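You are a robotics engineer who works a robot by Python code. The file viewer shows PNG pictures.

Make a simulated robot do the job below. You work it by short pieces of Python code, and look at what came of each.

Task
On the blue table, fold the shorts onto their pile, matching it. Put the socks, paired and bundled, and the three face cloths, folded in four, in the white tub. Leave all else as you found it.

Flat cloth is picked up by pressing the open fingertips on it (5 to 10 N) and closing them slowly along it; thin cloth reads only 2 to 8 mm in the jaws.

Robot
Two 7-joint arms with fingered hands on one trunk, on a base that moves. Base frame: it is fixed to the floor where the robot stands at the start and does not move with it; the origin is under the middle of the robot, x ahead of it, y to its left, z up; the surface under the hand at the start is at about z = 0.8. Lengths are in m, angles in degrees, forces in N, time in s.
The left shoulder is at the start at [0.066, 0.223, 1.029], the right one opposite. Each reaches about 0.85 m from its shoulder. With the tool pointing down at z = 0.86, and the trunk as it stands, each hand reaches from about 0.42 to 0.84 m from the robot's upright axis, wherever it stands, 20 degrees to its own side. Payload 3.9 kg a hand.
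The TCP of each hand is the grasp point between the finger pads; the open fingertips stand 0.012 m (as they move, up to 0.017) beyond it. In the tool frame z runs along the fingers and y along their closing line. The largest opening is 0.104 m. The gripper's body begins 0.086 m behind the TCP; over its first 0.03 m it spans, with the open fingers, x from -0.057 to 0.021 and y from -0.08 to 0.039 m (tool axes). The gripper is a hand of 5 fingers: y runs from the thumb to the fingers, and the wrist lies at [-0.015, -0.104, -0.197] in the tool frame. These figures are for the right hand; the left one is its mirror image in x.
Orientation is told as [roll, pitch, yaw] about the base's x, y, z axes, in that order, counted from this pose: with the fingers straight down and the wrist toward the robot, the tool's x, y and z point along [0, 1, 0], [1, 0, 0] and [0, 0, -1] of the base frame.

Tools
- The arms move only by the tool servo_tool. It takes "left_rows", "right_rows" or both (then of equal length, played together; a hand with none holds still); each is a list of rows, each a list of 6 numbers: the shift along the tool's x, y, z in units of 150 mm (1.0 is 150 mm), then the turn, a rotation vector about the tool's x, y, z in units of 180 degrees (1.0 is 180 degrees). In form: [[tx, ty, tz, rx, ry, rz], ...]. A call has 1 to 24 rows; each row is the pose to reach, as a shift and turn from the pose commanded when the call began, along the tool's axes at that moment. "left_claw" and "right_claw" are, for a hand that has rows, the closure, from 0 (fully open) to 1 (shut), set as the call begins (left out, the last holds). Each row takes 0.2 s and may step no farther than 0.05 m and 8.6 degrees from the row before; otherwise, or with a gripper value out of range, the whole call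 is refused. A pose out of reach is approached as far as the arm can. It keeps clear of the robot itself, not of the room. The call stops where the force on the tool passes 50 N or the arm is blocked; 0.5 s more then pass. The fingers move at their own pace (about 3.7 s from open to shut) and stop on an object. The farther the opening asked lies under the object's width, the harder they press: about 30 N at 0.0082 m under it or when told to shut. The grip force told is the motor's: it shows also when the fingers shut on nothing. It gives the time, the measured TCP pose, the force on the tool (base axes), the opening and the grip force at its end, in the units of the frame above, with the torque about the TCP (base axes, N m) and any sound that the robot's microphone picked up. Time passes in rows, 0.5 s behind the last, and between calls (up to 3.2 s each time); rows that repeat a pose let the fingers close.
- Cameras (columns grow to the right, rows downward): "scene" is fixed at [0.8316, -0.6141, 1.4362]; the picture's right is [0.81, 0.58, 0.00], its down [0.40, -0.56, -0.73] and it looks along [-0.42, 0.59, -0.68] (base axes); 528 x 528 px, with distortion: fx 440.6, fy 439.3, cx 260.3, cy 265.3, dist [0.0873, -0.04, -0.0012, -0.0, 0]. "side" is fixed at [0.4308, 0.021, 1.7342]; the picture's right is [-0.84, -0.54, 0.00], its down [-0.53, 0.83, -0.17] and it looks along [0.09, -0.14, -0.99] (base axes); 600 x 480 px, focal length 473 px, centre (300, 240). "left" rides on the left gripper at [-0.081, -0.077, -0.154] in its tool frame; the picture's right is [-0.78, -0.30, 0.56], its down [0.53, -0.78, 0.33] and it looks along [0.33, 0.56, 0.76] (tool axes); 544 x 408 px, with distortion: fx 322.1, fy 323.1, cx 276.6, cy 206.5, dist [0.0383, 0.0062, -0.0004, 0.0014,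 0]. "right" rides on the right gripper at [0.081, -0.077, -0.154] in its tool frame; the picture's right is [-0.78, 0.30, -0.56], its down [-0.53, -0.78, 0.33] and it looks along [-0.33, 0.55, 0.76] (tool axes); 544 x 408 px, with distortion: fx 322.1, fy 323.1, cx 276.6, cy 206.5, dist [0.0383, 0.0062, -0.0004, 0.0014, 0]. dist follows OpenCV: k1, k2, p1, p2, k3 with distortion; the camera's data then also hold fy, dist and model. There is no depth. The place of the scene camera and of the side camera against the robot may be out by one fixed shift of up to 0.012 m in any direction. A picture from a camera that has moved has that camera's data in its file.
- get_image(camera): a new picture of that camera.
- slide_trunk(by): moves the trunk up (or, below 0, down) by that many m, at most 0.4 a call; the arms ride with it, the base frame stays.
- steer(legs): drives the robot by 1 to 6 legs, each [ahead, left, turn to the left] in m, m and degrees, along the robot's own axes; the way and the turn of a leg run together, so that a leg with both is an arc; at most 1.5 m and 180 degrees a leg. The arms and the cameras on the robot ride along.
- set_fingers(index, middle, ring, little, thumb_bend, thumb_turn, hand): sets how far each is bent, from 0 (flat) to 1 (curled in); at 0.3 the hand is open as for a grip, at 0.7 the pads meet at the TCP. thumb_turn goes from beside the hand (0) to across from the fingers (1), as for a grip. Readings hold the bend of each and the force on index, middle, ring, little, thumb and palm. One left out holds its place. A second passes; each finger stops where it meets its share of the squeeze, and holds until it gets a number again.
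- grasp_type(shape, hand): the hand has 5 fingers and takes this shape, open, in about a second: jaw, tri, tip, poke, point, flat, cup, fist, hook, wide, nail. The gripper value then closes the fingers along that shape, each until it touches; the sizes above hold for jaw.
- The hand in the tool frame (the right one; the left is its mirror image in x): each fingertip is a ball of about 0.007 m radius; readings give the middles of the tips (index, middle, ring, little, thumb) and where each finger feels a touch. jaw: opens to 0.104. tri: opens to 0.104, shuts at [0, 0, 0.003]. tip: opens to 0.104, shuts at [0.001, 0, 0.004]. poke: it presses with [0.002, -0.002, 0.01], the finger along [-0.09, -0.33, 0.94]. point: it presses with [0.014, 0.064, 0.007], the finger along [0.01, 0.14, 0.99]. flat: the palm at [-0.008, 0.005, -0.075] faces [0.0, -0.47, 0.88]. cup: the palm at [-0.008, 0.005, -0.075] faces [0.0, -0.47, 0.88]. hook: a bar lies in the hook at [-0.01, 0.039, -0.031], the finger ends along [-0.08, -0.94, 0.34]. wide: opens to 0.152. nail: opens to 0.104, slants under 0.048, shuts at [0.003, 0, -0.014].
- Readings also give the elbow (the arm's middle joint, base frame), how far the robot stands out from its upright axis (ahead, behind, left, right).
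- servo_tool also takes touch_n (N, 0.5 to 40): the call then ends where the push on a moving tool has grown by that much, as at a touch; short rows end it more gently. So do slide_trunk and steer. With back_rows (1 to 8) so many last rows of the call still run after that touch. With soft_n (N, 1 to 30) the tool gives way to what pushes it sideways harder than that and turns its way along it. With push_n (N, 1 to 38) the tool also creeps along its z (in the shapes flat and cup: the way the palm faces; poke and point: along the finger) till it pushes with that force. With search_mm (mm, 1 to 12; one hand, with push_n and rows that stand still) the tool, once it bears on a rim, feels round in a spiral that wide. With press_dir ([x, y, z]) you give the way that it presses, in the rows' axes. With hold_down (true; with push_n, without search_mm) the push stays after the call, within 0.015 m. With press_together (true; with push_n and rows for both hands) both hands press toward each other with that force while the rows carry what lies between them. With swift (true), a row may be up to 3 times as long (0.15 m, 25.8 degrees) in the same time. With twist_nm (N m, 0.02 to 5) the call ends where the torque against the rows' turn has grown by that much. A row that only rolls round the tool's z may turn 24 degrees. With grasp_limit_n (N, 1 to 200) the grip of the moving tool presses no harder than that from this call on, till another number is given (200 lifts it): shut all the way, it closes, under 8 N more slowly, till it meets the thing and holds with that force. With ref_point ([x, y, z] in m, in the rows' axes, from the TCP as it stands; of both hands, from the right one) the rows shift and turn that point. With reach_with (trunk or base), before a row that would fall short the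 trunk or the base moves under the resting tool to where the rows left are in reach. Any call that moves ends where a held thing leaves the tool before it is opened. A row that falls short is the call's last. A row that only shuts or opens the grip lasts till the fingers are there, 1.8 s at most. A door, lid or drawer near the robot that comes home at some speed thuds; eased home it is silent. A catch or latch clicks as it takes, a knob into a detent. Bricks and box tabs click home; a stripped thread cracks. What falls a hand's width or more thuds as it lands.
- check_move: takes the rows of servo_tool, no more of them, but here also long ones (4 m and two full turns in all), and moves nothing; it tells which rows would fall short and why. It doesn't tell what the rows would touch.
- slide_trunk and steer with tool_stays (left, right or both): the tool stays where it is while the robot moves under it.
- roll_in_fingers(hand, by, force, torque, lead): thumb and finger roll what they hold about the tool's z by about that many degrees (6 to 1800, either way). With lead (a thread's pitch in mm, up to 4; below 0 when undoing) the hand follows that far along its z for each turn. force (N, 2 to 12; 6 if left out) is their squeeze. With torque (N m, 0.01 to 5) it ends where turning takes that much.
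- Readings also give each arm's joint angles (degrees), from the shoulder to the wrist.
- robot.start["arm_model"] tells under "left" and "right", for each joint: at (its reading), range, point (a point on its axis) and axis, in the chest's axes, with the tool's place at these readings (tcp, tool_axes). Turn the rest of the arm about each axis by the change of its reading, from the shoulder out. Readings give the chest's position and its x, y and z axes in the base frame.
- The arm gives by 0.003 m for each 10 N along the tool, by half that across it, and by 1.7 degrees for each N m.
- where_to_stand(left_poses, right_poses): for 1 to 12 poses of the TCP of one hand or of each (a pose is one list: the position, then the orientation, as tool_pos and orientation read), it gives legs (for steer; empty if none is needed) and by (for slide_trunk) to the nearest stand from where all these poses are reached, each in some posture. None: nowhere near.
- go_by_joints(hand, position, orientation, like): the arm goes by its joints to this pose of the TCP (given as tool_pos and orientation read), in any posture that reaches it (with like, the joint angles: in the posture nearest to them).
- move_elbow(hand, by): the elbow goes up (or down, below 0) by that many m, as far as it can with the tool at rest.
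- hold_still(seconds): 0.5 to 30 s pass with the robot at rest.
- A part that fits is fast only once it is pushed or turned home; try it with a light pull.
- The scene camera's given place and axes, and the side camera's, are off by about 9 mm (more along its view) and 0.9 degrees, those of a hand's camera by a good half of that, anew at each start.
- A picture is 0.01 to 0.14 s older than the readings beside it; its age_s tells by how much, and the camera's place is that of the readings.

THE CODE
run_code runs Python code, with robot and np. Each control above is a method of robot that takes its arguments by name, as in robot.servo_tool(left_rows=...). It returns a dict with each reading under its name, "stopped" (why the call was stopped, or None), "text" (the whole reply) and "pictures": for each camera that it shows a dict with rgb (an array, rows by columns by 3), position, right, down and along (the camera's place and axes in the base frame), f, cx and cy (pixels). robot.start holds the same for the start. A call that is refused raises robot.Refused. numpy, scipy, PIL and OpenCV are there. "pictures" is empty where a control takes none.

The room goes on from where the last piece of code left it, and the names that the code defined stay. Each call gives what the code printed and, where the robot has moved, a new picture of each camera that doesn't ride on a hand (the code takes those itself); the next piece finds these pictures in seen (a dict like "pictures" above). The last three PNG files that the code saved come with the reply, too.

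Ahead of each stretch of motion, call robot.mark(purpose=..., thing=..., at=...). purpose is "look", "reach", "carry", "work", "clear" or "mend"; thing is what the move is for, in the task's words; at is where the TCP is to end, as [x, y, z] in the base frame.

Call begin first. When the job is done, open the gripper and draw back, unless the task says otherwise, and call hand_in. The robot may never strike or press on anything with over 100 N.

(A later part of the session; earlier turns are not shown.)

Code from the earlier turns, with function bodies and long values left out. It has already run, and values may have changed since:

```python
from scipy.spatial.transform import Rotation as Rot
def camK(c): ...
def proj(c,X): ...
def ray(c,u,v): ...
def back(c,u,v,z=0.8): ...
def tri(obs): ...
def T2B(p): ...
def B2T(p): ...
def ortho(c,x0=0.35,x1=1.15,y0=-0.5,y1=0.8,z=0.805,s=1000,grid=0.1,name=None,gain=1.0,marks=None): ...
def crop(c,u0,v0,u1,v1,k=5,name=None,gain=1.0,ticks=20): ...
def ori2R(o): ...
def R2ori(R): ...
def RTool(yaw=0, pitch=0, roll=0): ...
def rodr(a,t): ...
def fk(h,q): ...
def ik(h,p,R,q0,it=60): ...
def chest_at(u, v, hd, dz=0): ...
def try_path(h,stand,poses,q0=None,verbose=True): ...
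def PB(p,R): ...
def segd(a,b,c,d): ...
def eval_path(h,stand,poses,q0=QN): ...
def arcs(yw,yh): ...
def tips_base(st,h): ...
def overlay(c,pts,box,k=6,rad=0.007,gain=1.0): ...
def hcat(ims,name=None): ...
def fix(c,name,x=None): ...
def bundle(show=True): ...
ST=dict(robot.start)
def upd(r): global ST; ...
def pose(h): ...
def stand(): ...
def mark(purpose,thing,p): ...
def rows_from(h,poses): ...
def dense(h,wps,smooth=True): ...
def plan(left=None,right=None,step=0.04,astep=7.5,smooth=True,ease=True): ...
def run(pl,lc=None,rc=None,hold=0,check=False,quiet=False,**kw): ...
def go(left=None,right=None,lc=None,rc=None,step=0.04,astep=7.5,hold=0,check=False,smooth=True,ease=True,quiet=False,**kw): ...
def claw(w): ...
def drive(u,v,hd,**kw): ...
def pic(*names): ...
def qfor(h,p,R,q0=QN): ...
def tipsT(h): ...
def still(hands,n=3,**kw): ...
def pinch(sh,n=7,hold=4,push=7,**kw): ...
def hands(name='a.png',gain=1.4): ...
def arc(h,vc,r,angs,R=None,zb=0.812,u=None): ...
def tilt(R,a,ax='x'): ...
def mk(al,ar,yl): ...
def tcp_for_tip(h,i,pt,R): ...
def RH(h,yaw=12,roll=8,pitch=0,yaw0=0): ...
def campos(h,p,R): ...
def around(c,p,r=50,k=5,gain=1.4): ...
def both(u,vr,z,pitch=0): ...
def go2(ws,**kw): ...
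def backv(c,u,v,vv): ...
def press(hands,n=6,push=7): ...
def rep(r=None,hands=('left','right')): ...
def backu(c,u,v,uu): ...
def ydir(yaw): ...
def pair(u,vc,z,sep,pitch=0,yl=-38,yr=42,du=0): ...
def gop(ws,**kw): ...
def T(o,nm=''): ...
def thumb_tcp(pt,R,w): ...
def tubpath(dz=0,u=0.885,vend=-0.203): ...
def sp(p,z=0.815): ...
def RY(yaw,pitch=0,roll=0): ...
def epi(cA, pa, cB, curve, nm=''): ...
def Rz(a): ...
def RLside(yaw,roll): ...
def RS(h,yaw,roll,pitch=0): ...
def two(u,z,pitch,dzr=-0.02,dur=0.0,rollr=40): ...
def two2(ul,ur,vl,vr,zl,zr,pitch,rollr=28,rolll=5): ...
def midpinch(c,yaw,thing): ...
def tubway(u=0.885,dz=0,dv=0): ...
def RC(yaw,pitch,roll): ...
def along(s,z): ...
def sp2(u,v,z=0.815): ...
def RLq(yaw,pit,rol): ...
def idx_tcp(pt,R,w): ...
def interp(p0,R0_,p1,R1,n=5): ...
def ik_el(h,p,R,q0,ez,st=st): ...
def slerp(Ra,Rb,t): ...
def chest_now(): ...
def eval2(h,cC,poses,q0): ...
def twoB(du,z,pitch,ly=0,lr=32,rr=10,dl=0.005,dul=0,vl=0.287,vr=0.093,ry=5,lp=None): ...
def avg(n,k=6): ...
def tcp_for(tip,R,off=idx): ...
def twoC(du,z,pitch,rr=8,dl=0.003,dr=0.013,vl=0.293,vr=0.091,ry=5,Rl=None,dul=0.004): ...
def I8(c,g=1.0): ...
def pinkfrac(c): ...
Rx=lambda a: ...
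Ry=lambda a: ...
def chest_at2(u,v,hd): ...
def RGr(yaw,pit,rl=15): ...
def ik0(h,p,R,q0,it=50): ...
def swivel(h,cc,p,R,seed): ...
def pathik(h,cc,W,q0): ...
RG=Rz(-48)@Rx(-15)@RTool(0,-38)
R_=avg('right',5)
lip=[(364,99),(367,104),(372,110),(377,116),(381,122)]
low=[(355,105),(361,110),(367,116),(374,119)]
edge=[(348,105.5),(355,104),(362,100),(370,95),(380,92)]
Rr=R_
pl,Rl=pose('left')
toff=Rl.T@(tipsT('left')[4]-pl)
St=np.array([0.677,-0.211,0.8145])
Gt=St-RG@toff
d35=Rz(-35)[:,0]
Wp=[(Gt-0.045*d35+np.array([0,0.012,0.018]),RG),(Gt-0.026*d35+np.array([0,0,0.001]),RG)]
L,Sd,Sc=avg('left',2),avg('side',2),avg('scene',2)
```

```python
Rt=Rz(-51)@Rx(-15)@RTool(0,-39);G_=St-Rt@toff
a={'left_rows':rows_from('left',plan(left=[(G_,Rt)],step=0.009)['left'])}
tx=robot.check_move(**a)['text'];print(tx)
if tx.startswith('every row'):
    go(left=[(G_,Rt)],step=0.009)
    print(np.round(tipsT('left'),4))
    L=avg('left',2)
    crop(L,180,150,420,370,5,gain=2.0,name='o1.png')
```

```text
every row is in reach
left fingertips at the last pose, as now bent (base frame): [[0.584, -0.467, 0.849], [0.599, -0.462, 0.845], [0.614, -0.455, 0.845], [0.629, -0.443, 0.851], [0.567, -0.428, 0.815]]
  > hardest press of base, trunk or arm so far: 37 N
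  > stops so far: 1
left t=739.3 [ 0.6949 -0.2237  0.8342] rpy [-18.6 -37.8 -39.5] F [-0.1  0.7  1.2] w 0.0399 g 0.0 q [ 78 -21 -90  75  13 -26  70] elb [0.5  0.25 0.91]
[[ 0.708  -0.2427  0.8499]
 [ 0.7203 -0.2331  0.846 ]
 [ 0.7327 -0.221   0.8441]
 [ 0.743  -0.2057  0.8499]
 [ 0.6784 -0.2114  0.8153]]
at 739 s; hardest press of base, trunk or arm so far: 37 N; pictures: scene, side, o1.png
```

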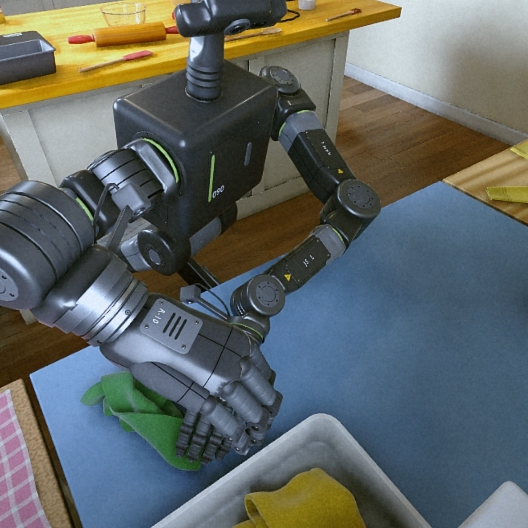

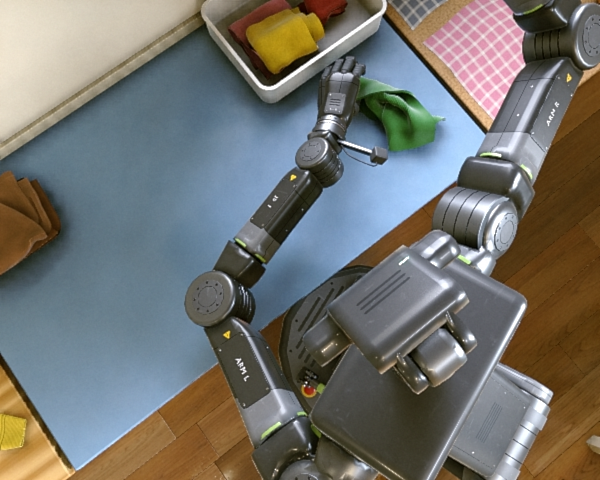

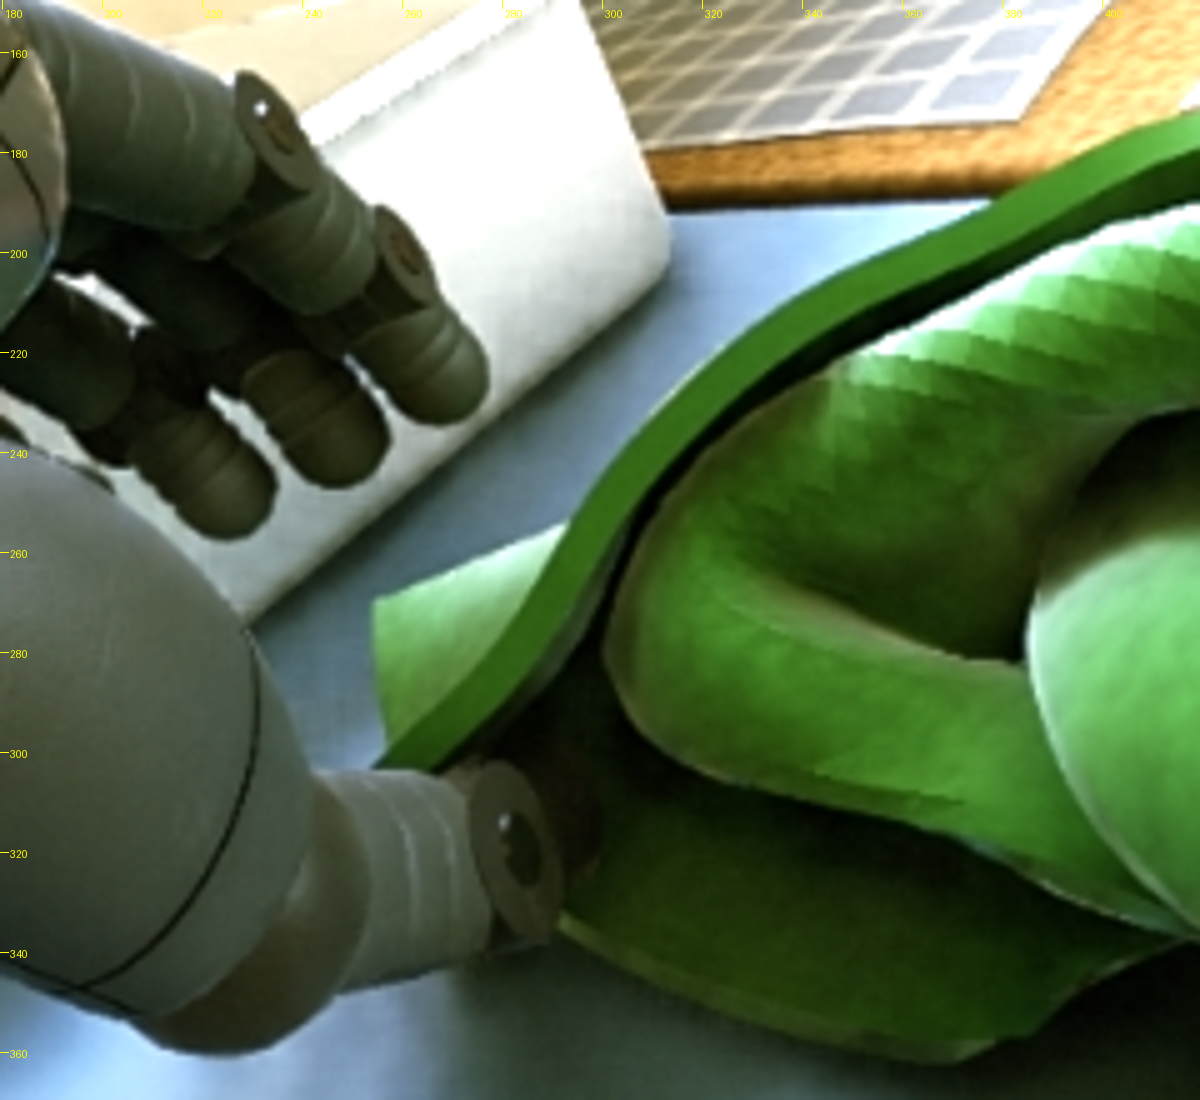

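```python
pinch({'left':(0,0,0)},n=1,hold=1,push=0)
print(np.round(tipsT('left'),4))
L,Sc=avg('left',2),avg('scene',2)
hcat([crop(L,180,150,420,370,4,gain=2.0),around(Sc,(0.69,-0.21,0.83),55,6)],'o1.png')
```

```text
> hardest press of base, trunk or arm so far: 37 N
  > stops so far: 1
left t=742.1 [ 0.6945 -0.2237  0.8343] rpy [-18.7 -37.8 -39.4] F [0.  0.5 1.1] w 0.0 g 30.0 q [ 77 -21 -90  75  13 -26  70] elb [0.5  0.25 0.91]
[[ 0.6946 -0.2349  0.8367]
 [ 0.7073 -0.2183  0.8297]
 [ 0.7158 -0.2063  0.8271]
 [ 0.7245 -0.191   0.8339]
 [ 0.6919 -0.2232  0.8279]]
at 743 s; hardest press of base, trunk or arm so far: 37 N; pictures: scene, side, o1.png
```

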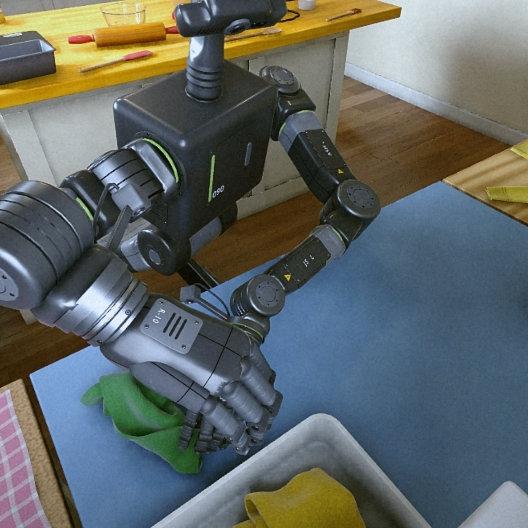

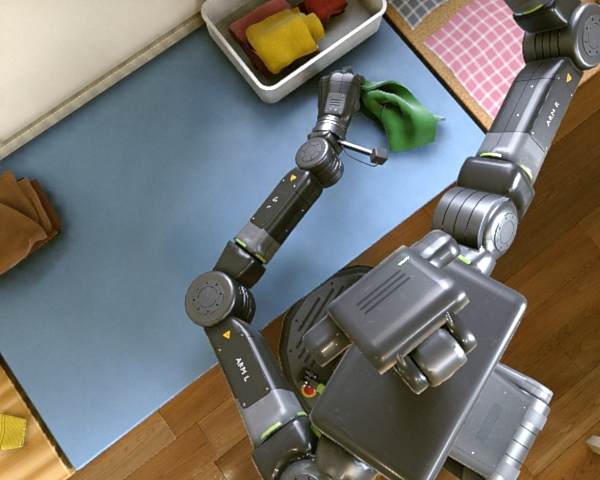

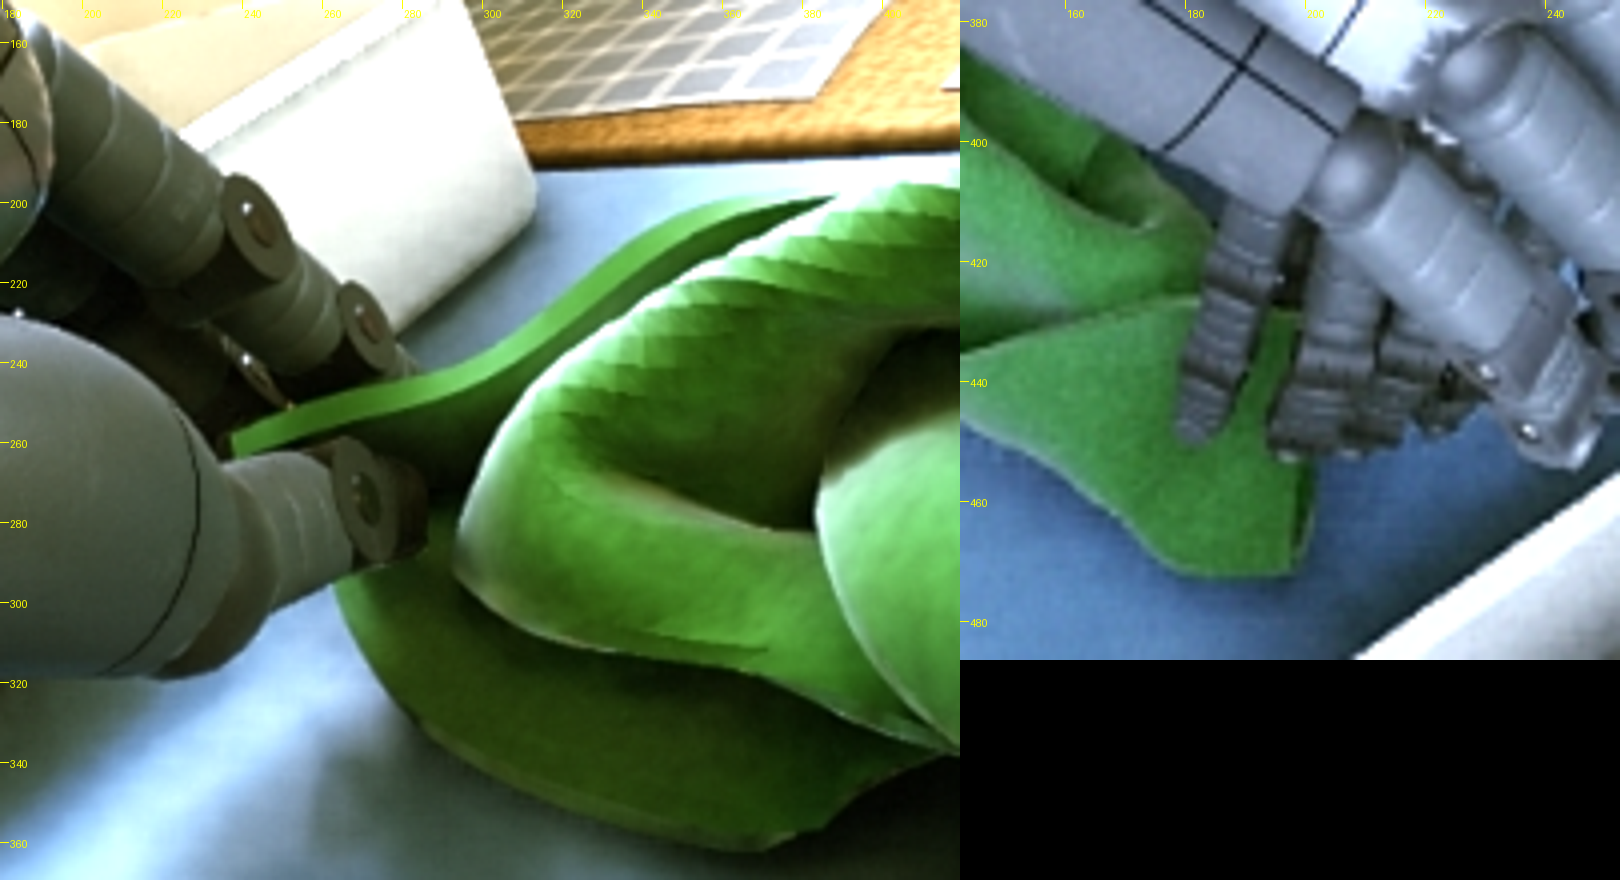

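```python
Rl=pose('left')[1];RH=RS('left',-10,-5,-28)
WL=[((0.685,-0.195,0.875),Rl),((0.68,-0.08,0.97),slerp(Rl,RH,0.3)),((0.71,0.08,1.10),slerp(Rl,RH,0.7)),((0.745,0.21,1.18),RH)]
o=pathik('left',chest_now(),WL,ST['left_joint angles']);print(o)
mark('carry','green face cloth',WL[-1][0])
a=rows_from('left',plan(left=WL,step=0.028)['left']);print(len(a))
tx=robot.check_move(left_rows=a[:24])['text'];print(tx[:200])
if tx.startswith('every row'):
    go(left=WL,step=0.028)
    print(np.round(tipsT('left'),4))
```

```text
(np.float64(3.9), array([0.43, 0.47, 1.16]), 'min elb z 0.92', array([124.,  20., -67.,  94.,  63., -77.,  47.]))
22
every row is in reach
left fingertips at the last pose, as now bent (base frame): [[0.777, -0.063, 1.179], [0.782, -0.043, 1.179], [0.784, -0.029, 1.183], [0.787, -0.014, 1.195], [0.769, -0.05, 1.175]
  > hardest press of base, trunk or arm so far: 37 N
  > stops so far: 1
left t=747.7 [0.7454 0.2099 1.1805] rpy [  5.2 -27.9 -10.1] F [-0.1  0.4  1.1] w 0.0 g 29.8 q [129  22 -74  94  67 -72  49] elb [0.42 0.48 1.18]
[[0.7535 0.2024 1.1782]
 [0.7508 0.2235 1.1798]
 [0.749  0.2381 1.1828]
 [0.7466 0.2517 1.1957]
 [0.7427 0.212  1.1753]]
at 748 s; hardest press of base, trunk or arm so far: 37 N; pictures: scene, side
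```

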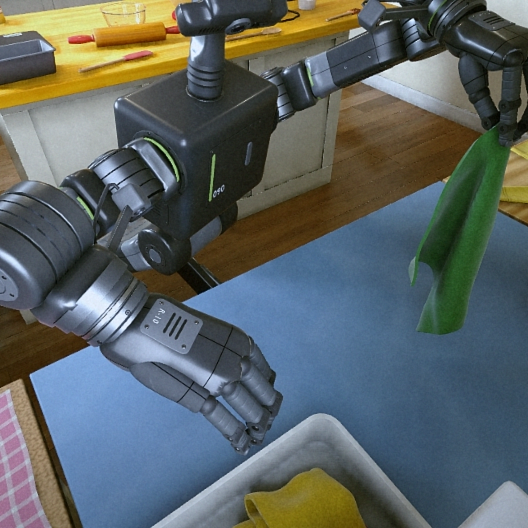

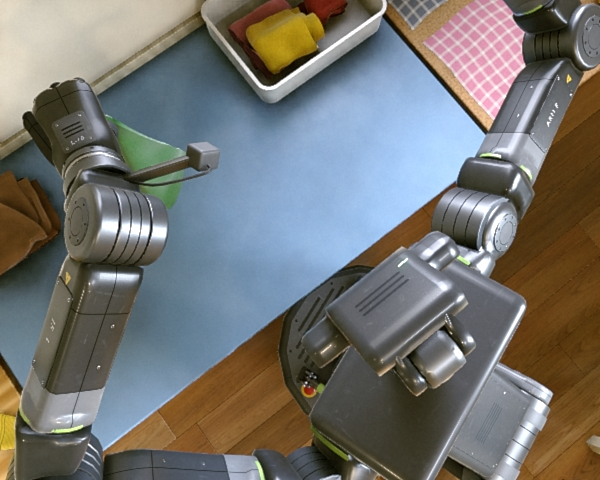

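```python
L,R_,Sd,Sc=avg('left',2),avg('right',2),avg('side',2),avg('scene',2)
hcat([I8(L,1.4),I8(R_,1.3)],'o1.png')
hcat([around(Sc,(0.745,0.19,1.02),130,3),around(Sd,(0.745,0.19,1.02),110,3)],'o2.png')
```

```text
at 750 s; hardest press of base, trunk or arm so far: 37 N; pictures: o1.png, o2.png
```

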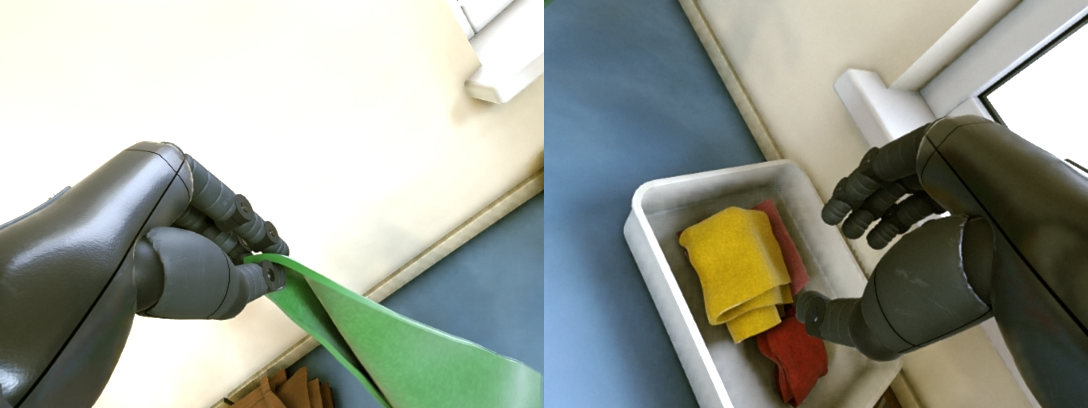

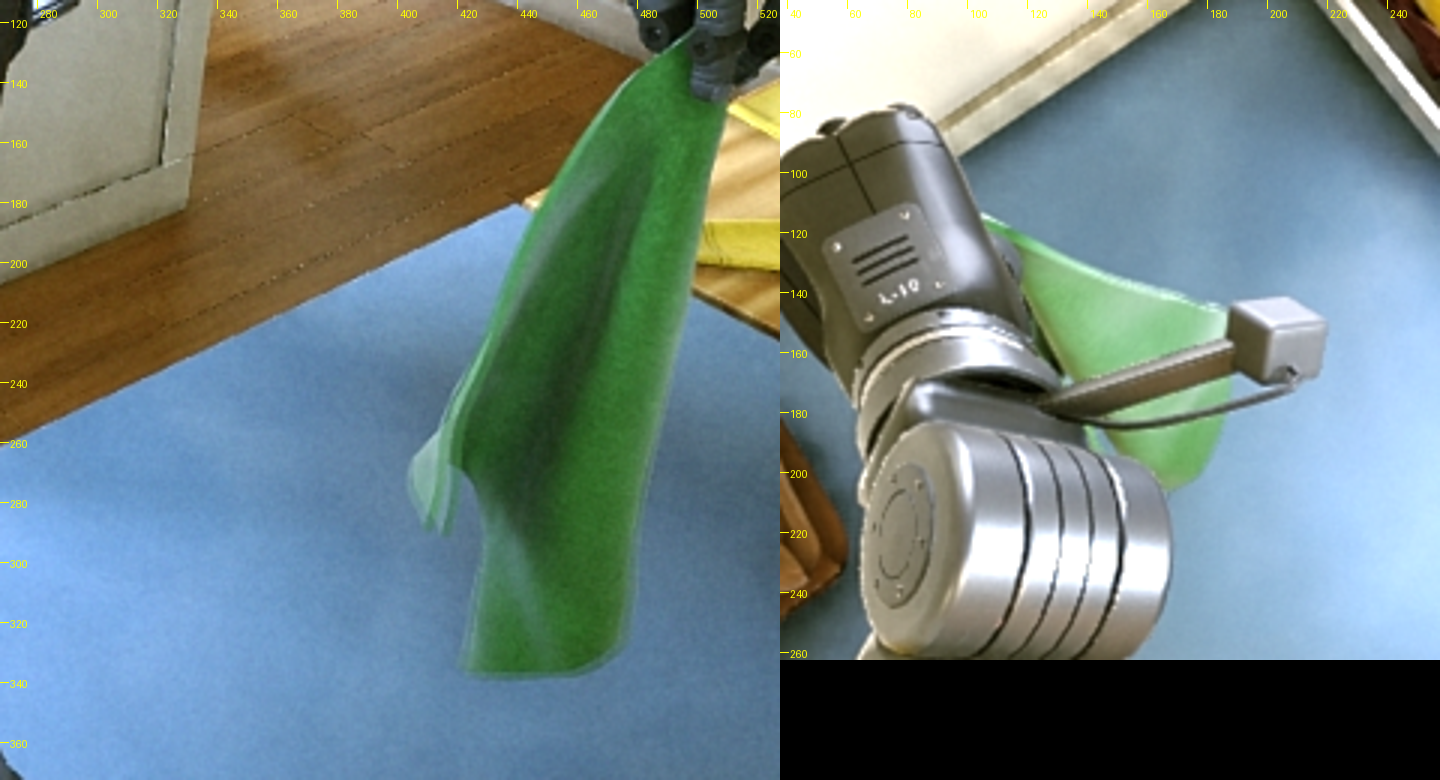

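```python
L,Sd,Sc=avg('left',3),avg('side',4),avg('scene',5)
hcat([crop(Sc,390,190,510,345,6,gain=2.0),crop(Sd,95,100,205,220,7,gain=1.0)],'o1.png')
crop(L,230,230,544,408,5,gain=1.0,name='o2.png')
print(np.round(B2T(L['position']),3))
```

```text
[0.593 0.138 1.271]
at 754 s; hardest press of base, trunk or arm so far: 37 N; pictures: o1.png, o2.png
```

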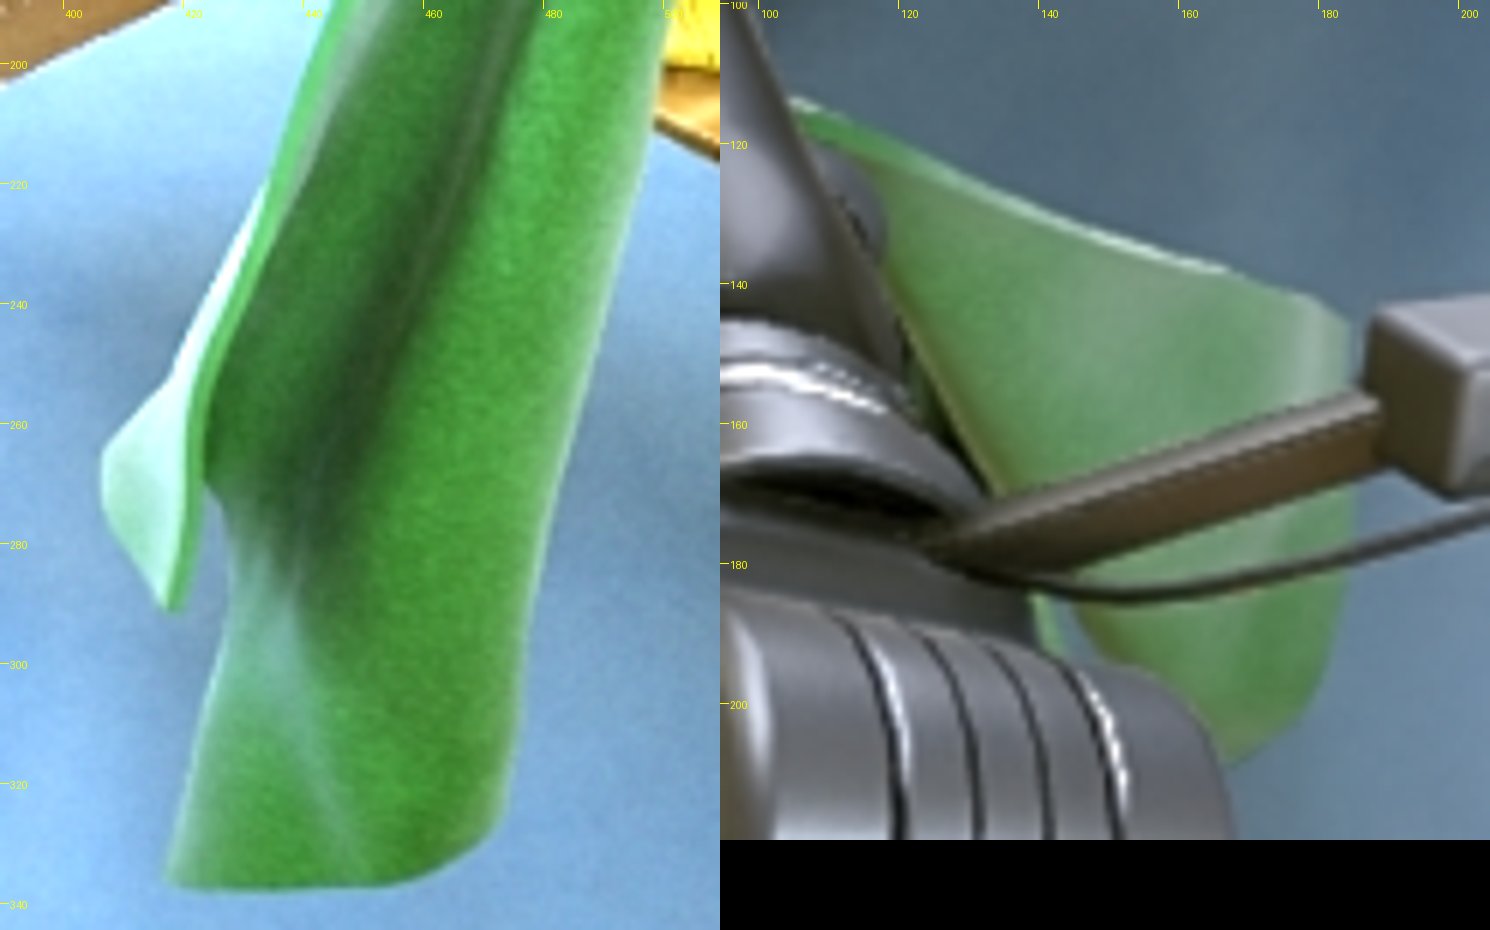

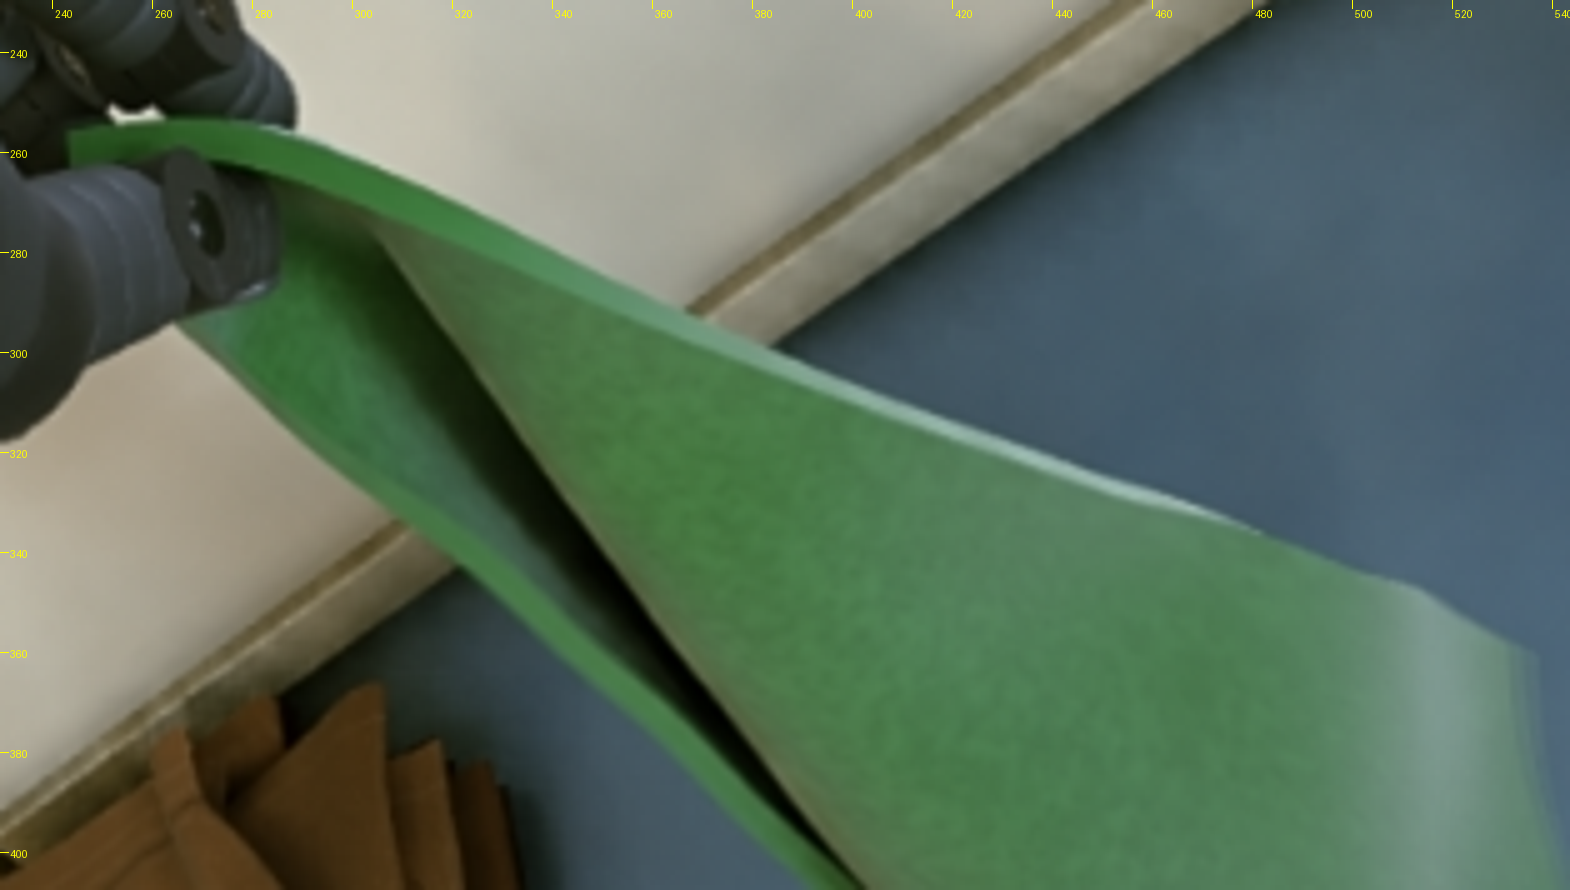

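```python
L,Sd,Sc=pic('left','side','scene')
K=T([(L,535,361),(Sd,184,146),(Sc,418,290)],'corner')
eS=[(418,290),(420,275),(421,260),(426,243),(433,222),(443,192)]
for px in [(512,347),(480,336),(440,322)]: epi(L,px,Sc,eS,'edge'+str(px))
bS=[(418,290),(412,283),(407,273),(406,266)]
for px in [(184,160),(183,175),(181,190),(177,202)]: epi(Sd,px,Sc,bS,'bottom'+str(px))
hcat([crop(Sc,395,230,455,300,8,gain=2.0),crop(L,470,320,544,408,6,gain=1.2),crop(Sd,150,125,200,215,6,gain=1.0)],'o1.png')
```

```text
corner [0.749 0.136 0.961] [[-3.0, -0.1], [-0.2, -0.4], [-1.6, 0.2]]
edge(512, 347) [0.741 0.14  1.003] err 0.1 [420.6 265.2]
edge(480, 336) [0.733 0.15  1.044] err 0.1 [428.1 236.7]
edge(440, 322) [0.727 0.16  1.084] err 0.5 [437.5 208.5]
bottom(184, 160) [0.732 0.151 0.952] err 0.0 [412.3 283.4]
bottom(183, 175) [0.717 0.168 0.939] err 0.0 [410. 279.]
bottom(181, 190) [0.703 0.186 0.922] err 0.0 [409. 277.]
bottom(177, 202) [0.699 0.206 0.896] err 0.0 [411.5 282. ]
at 758 s; hardest press of base, trunk or arm so far: 37 N; pictures: o1.png
```

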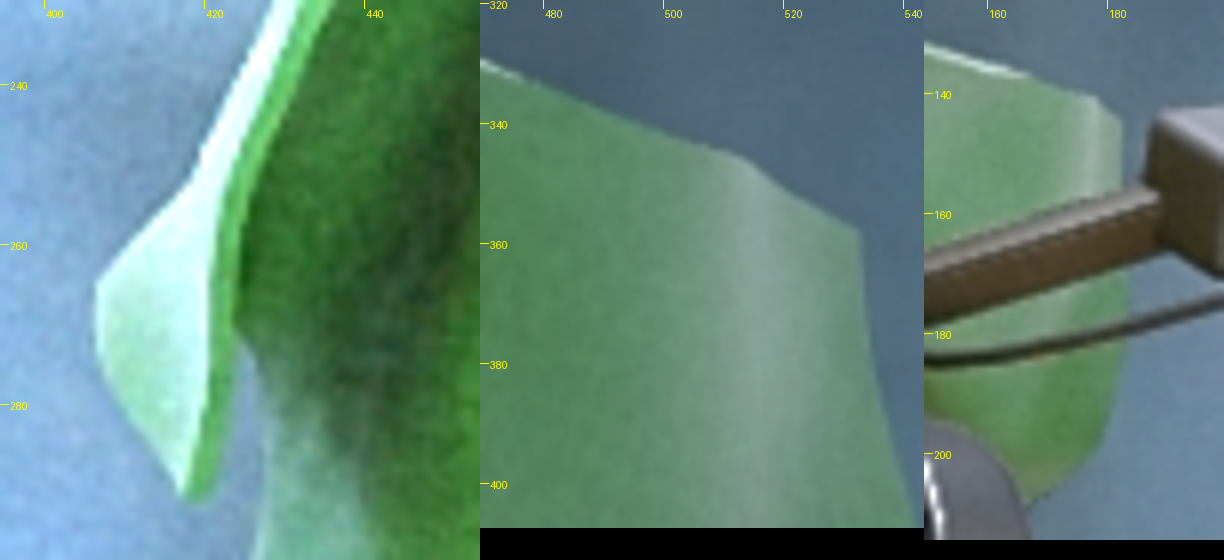

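```python
RR=RS('right',40,78,0);Gr=np.array([0.7265,0.155,0.982]);zt=RR[:,2];print(np.round(RR,2))
Rr=pose('right')[1]
WR=[((0.80,-0.08,1.04),slerp(Rr,RR,0.5)),(Gr-0.13*zt,slerp(Rr,RR,0.92)),(Gr-0.065*zt,RR)]
o=pathik('right',chest_now(),WR+[(Gr,RR)],ST['right_joint angles']);print(o)
if not isinstance(o[0],str):
    mark('reach','green face cloth',Gr)
    go(right=WR,step=0.035)
    L,R_,Sd,Sc=pic('left','right','side','scene')
    hcat([I8(R_,1.3),around(Sc,(0.745,0.16,0.98),90,3),around(Sd,(0.745,0.16,0.98),70,4)],'o1.png')
```

```text
[[-0.13  0.77 -0.63]
 [ 0.16  0.64  0.75]
 [ 0.98  0.   -0.21]]
(np.float64(2.0), array([ 0.62, -0.32,  1.01]), 'min elb z 1.01', array([ 96.,  58., -87., 101., 160., -31.,   7.]))
  > hardest press of base, trunk or arm so far: 37 N
  > stops so far: 1
right t=760.7 [0.7668 0.1067 0.9969] rpy [78.1  0.  40. ] F [ 0.5  0.6 -0.3] w 0.0403 g 0.0 q [ 89  60 -74  93 154 -44  11] elb [ 0.61 -0.33  1.  ]
at 761 s; hardest press of base, trunk or arm so far: 37 N; pictures: scene, side, o1.png
```

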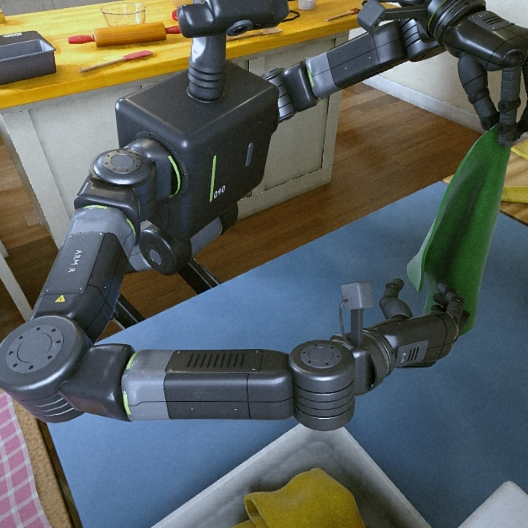

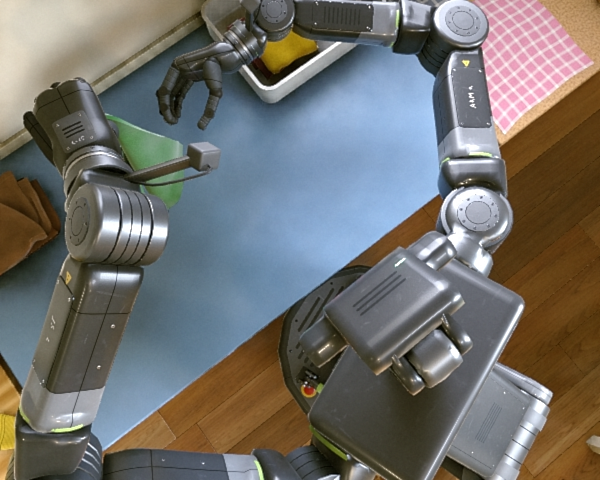

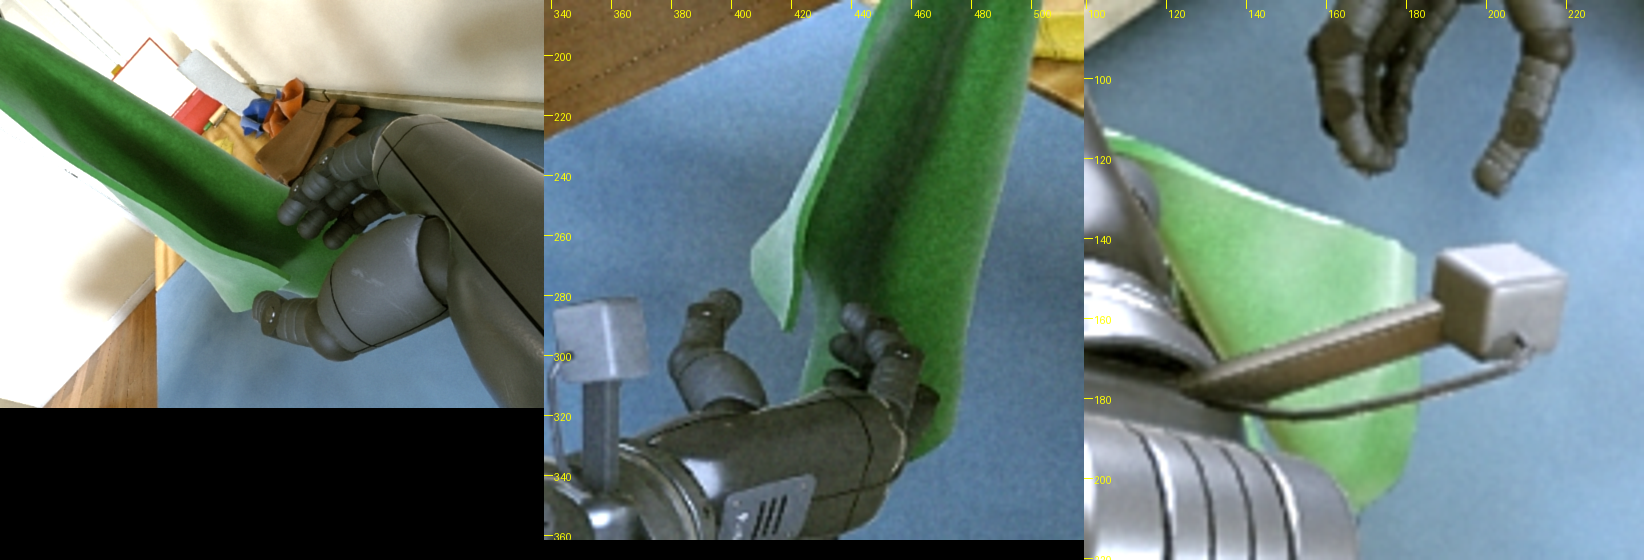

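```python
L,R_,Sd,Sc=pic('left','right','side','scene')
K=T([(Sd,182,146),(Sc,418.5,291),(R_,288,281)],'corner')
Gr2=Gr+(K-np.array([0.749,0.136,0.961]));print(Gr2)
if np.linalg.norm(Gr2-Gr)<0.012:
    go(right=[(Gr2,RR)],step=0.018)
    L,R_,Sd,Sc=pic('left','right','side','scene')
    hcat([crop(R_,150,150,390,380,3,gain=1.3),around(Sc,(0.735,0.155,0.98),60,4),around(Sd,(0.735,0.155,0.98),50,5)],'o1.png')
```

```text
corner [0.751 0.139 0.959] [[0.2, 0.1], [-0.2, 0.2], [-0.3, -1.0]]
[0.72887523 0.15779228 0.97979851]
  > hardest press of base, trunk or arm so far: 37 N
  > stops so far: 1
right t=762.0 [0.7289 0.1579 0.9791] rpy [78.   0.  40.1] F [ 0.3  0.7 -0.7] w 0.0403 g 0.1 q [ 81  56 -67 101 141 -35  21] elb [ 0.61 -0.31  0.97]
at 763 s; hardest press of base, trunk or arm so far: 37 N; pictures: scene, side, o1.png
```

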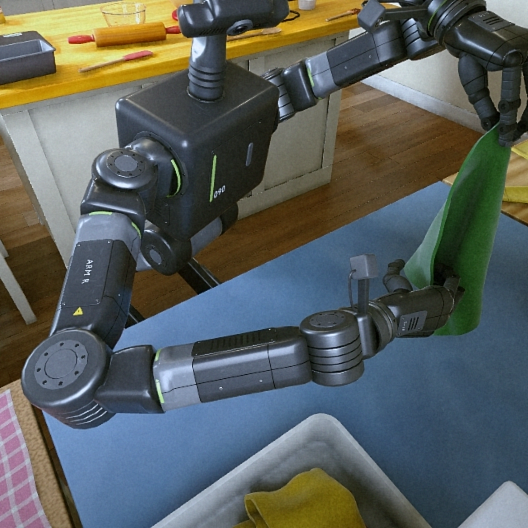

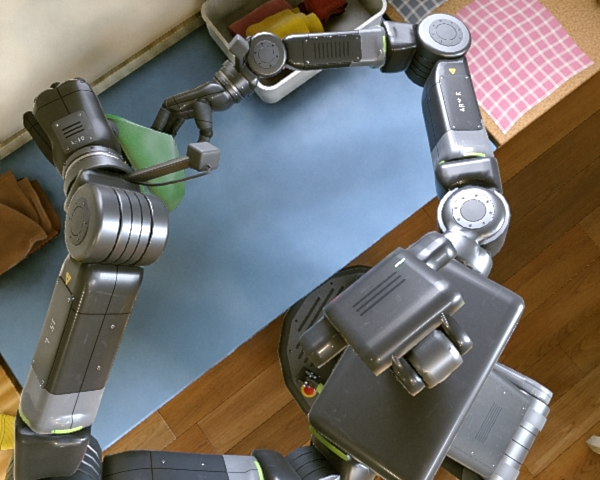

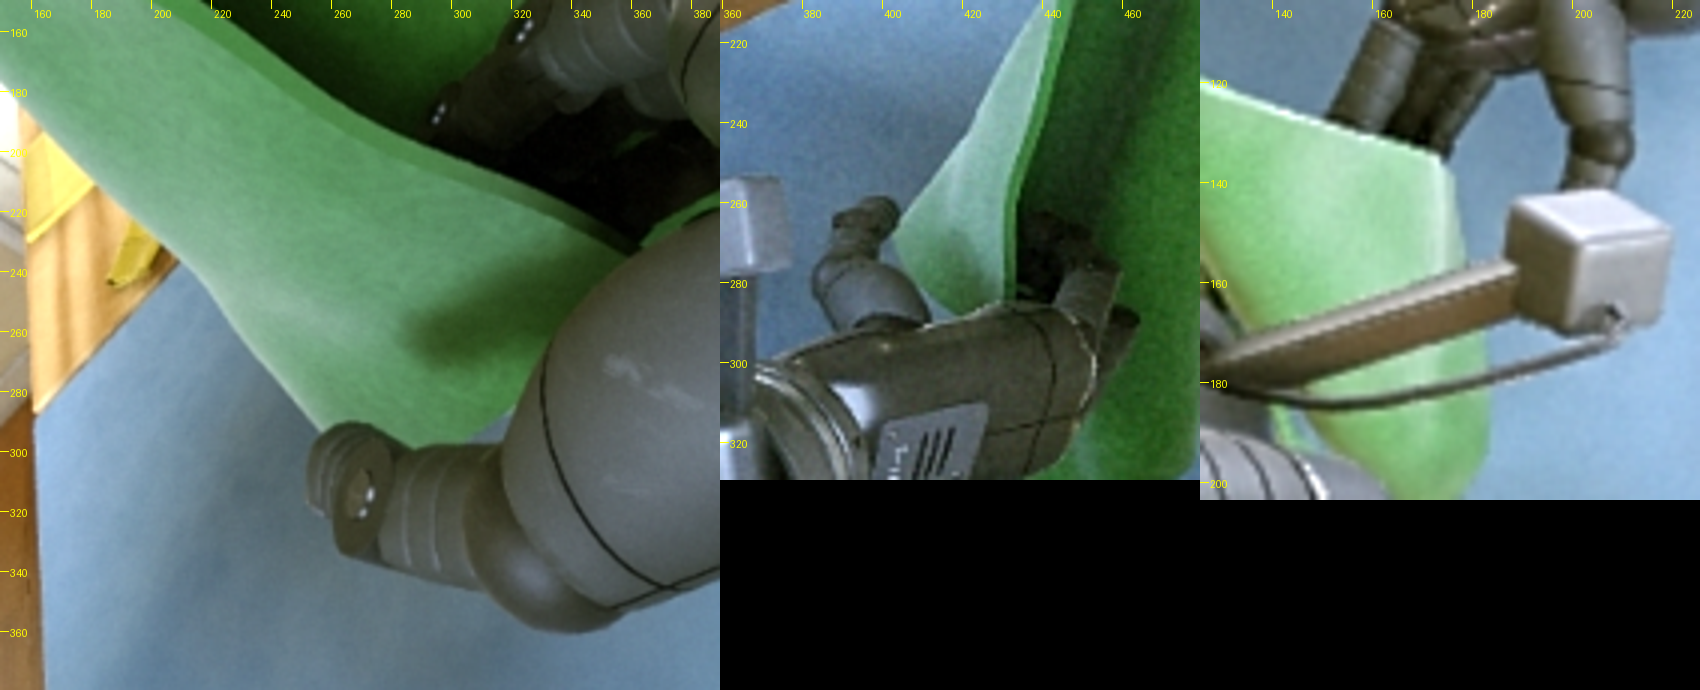

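```python
pinch({'right':(0,0,0)},n=1,hold=1,push=0)
print(np.round(tipsT('right'),4),np.round(tipsT('left'),4))
L,R_,Sd,Sc=pic('left','right','side','scene')
hcat([crop(R_,150,150,390,380,3,gain=1.3),around(Sc,(0.735,0.155,0.98),60,4),crop(L,200,200,400,380,3,gain=1.1)],'o1.png')
```

```text
> hardest press of base, trunk or arm so far: 37 N
  > stops so far: 1
right t=766.9 [0.7291 0.1576 0.9791] rpy [78.   0.1 40. ] F [ 0.5  0.8 -0.2] w 0.0 g 29.5 q [ 81  56 -67 101 141 -35  21] elb [ 0.61 -0.31  0.97]
[[0.7289 0.1655 0.985 ]
 [0.7298 0.1612 0.9661]
 [0.7333 0.1528 0.9515]
 [0.7435 0.1424 0.9391]
 [0.722  0.1551 0.9771]] [[0.7534 0.2021 1.1777]
 [0.7524 0.2221 1.1783]
 [0.7492 0.2365 1.1829]
 [0.7464 0.2513 1.1953]
 [0.7426 0.2117 1.1748]]
at 767 s; hardest press of base, trunk or arm so far: 37 N; pictures: scene, side, o1.png
```

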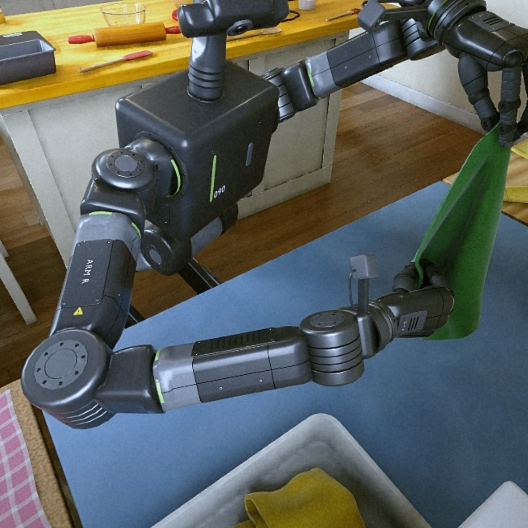

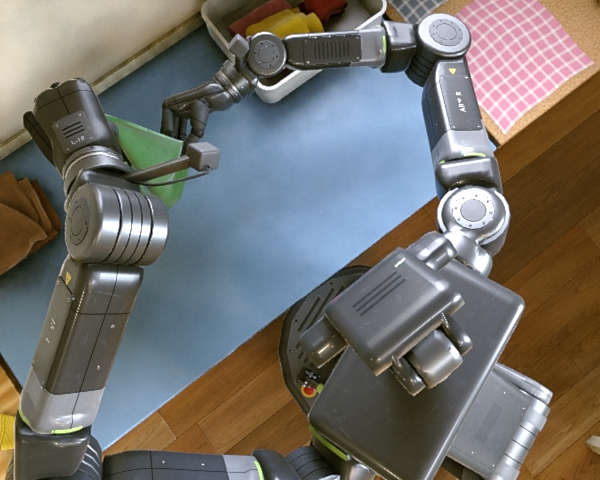

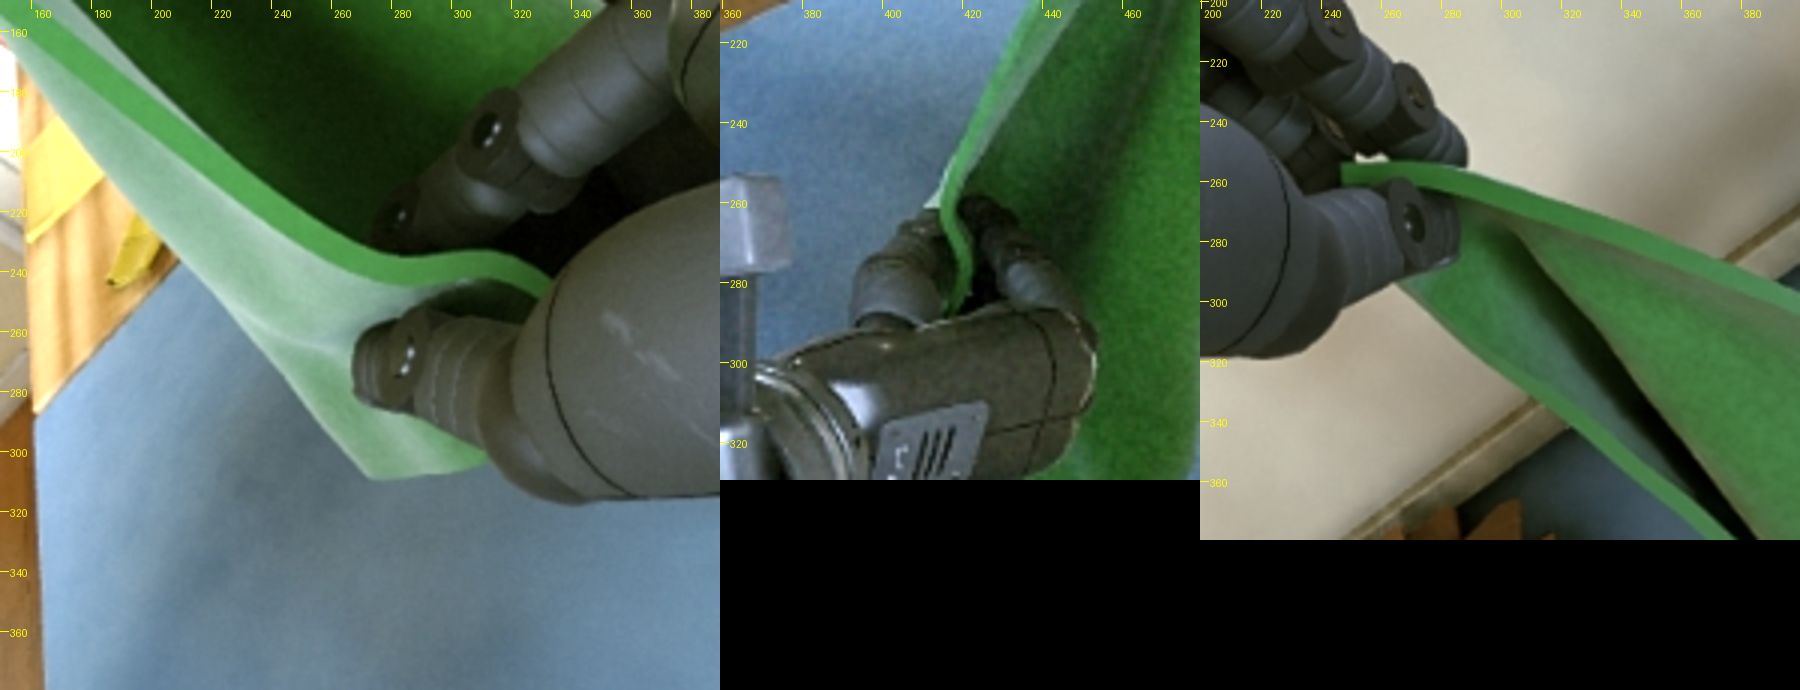

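```python
pl,Rl=pose('left');pr,Rr=pose('right')
m0=(pl+pr)/2;d0=(pl-pr);D0=np.linalg.norm(d0);d0/=D0
m1=np.array([0.83,0.192,1.075]);d1=np.array([0,1.,0]);D1=0.204
Rl1=RS('left',-6,10,-14);Rr1=RS('right',6,8,-14)
ax=np.cross(d0,d1);ang=np.arccos(d0@d1);ax/=np.linalg.norm(ax)
ws=[]
for t in (0.25,0.5,0.75,1.0):
    d=Rot.from_rotvec(ax*ang*t).as_matrix()@d0;D=D0+(D1-D0)*min(1,2*t)-0.004*np.sin(np.pi*t);m=m0+(m1-m0)*t+np.array([0,0,0.02*np.sin(np.pi*t)])
    ws.append(((m+d*D/2,slerp(Rl,Rl1,t)),(m-d*D/2,slerp(Rr,Rr1,t))))
print(pathik('left',chest_now(),[w[0] for w in ws],ST['left_joint angles']),pathik('right',chest_now(),[w[1] for w in ws],ST['right_joint angles']))
mark('work','green face cloth',ws[-1][1][0])
gop(ws,step=0.016,astep=5)
```

```text
(np.float64(41.3), array([0.44, 0.49, 1.11]), 'min elb z 1.11', array([115.,  22., -74.,  71.,  82., -64.,  29.])) (np.float64(27.5), array([ 0.62, -0.26,  1.17]), 'min elb z 0.99', array([135.,  43., -97., 101.,  71., -78.,  76.]))
  > hardest press of base, trunk or arm so far: 37 N
  > stops so far: 1
left t=771.1 [0.8299 0.2938 1.0747] rpy [-10.5 -14.   -5.7] F [ 0.3 -0.4  1.4] w 0.0 g 29.4 q [115  22 -73  71  82 -64  29] elb [0.44 0.49 1.11]
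right t=771.1 [0.8304 0.0906 1.0757] rpy [  8.1 -14.3   6. ] F [-0.1  1.5 -0.8] w 0.0 g 29.7 q [134  43 -94 102  70 -80  76] elb [ 0.62 -0.26  1.17]
at 771 s; hardest press of base, trunk or arm so far: 37 N; pictures: scene, side
```

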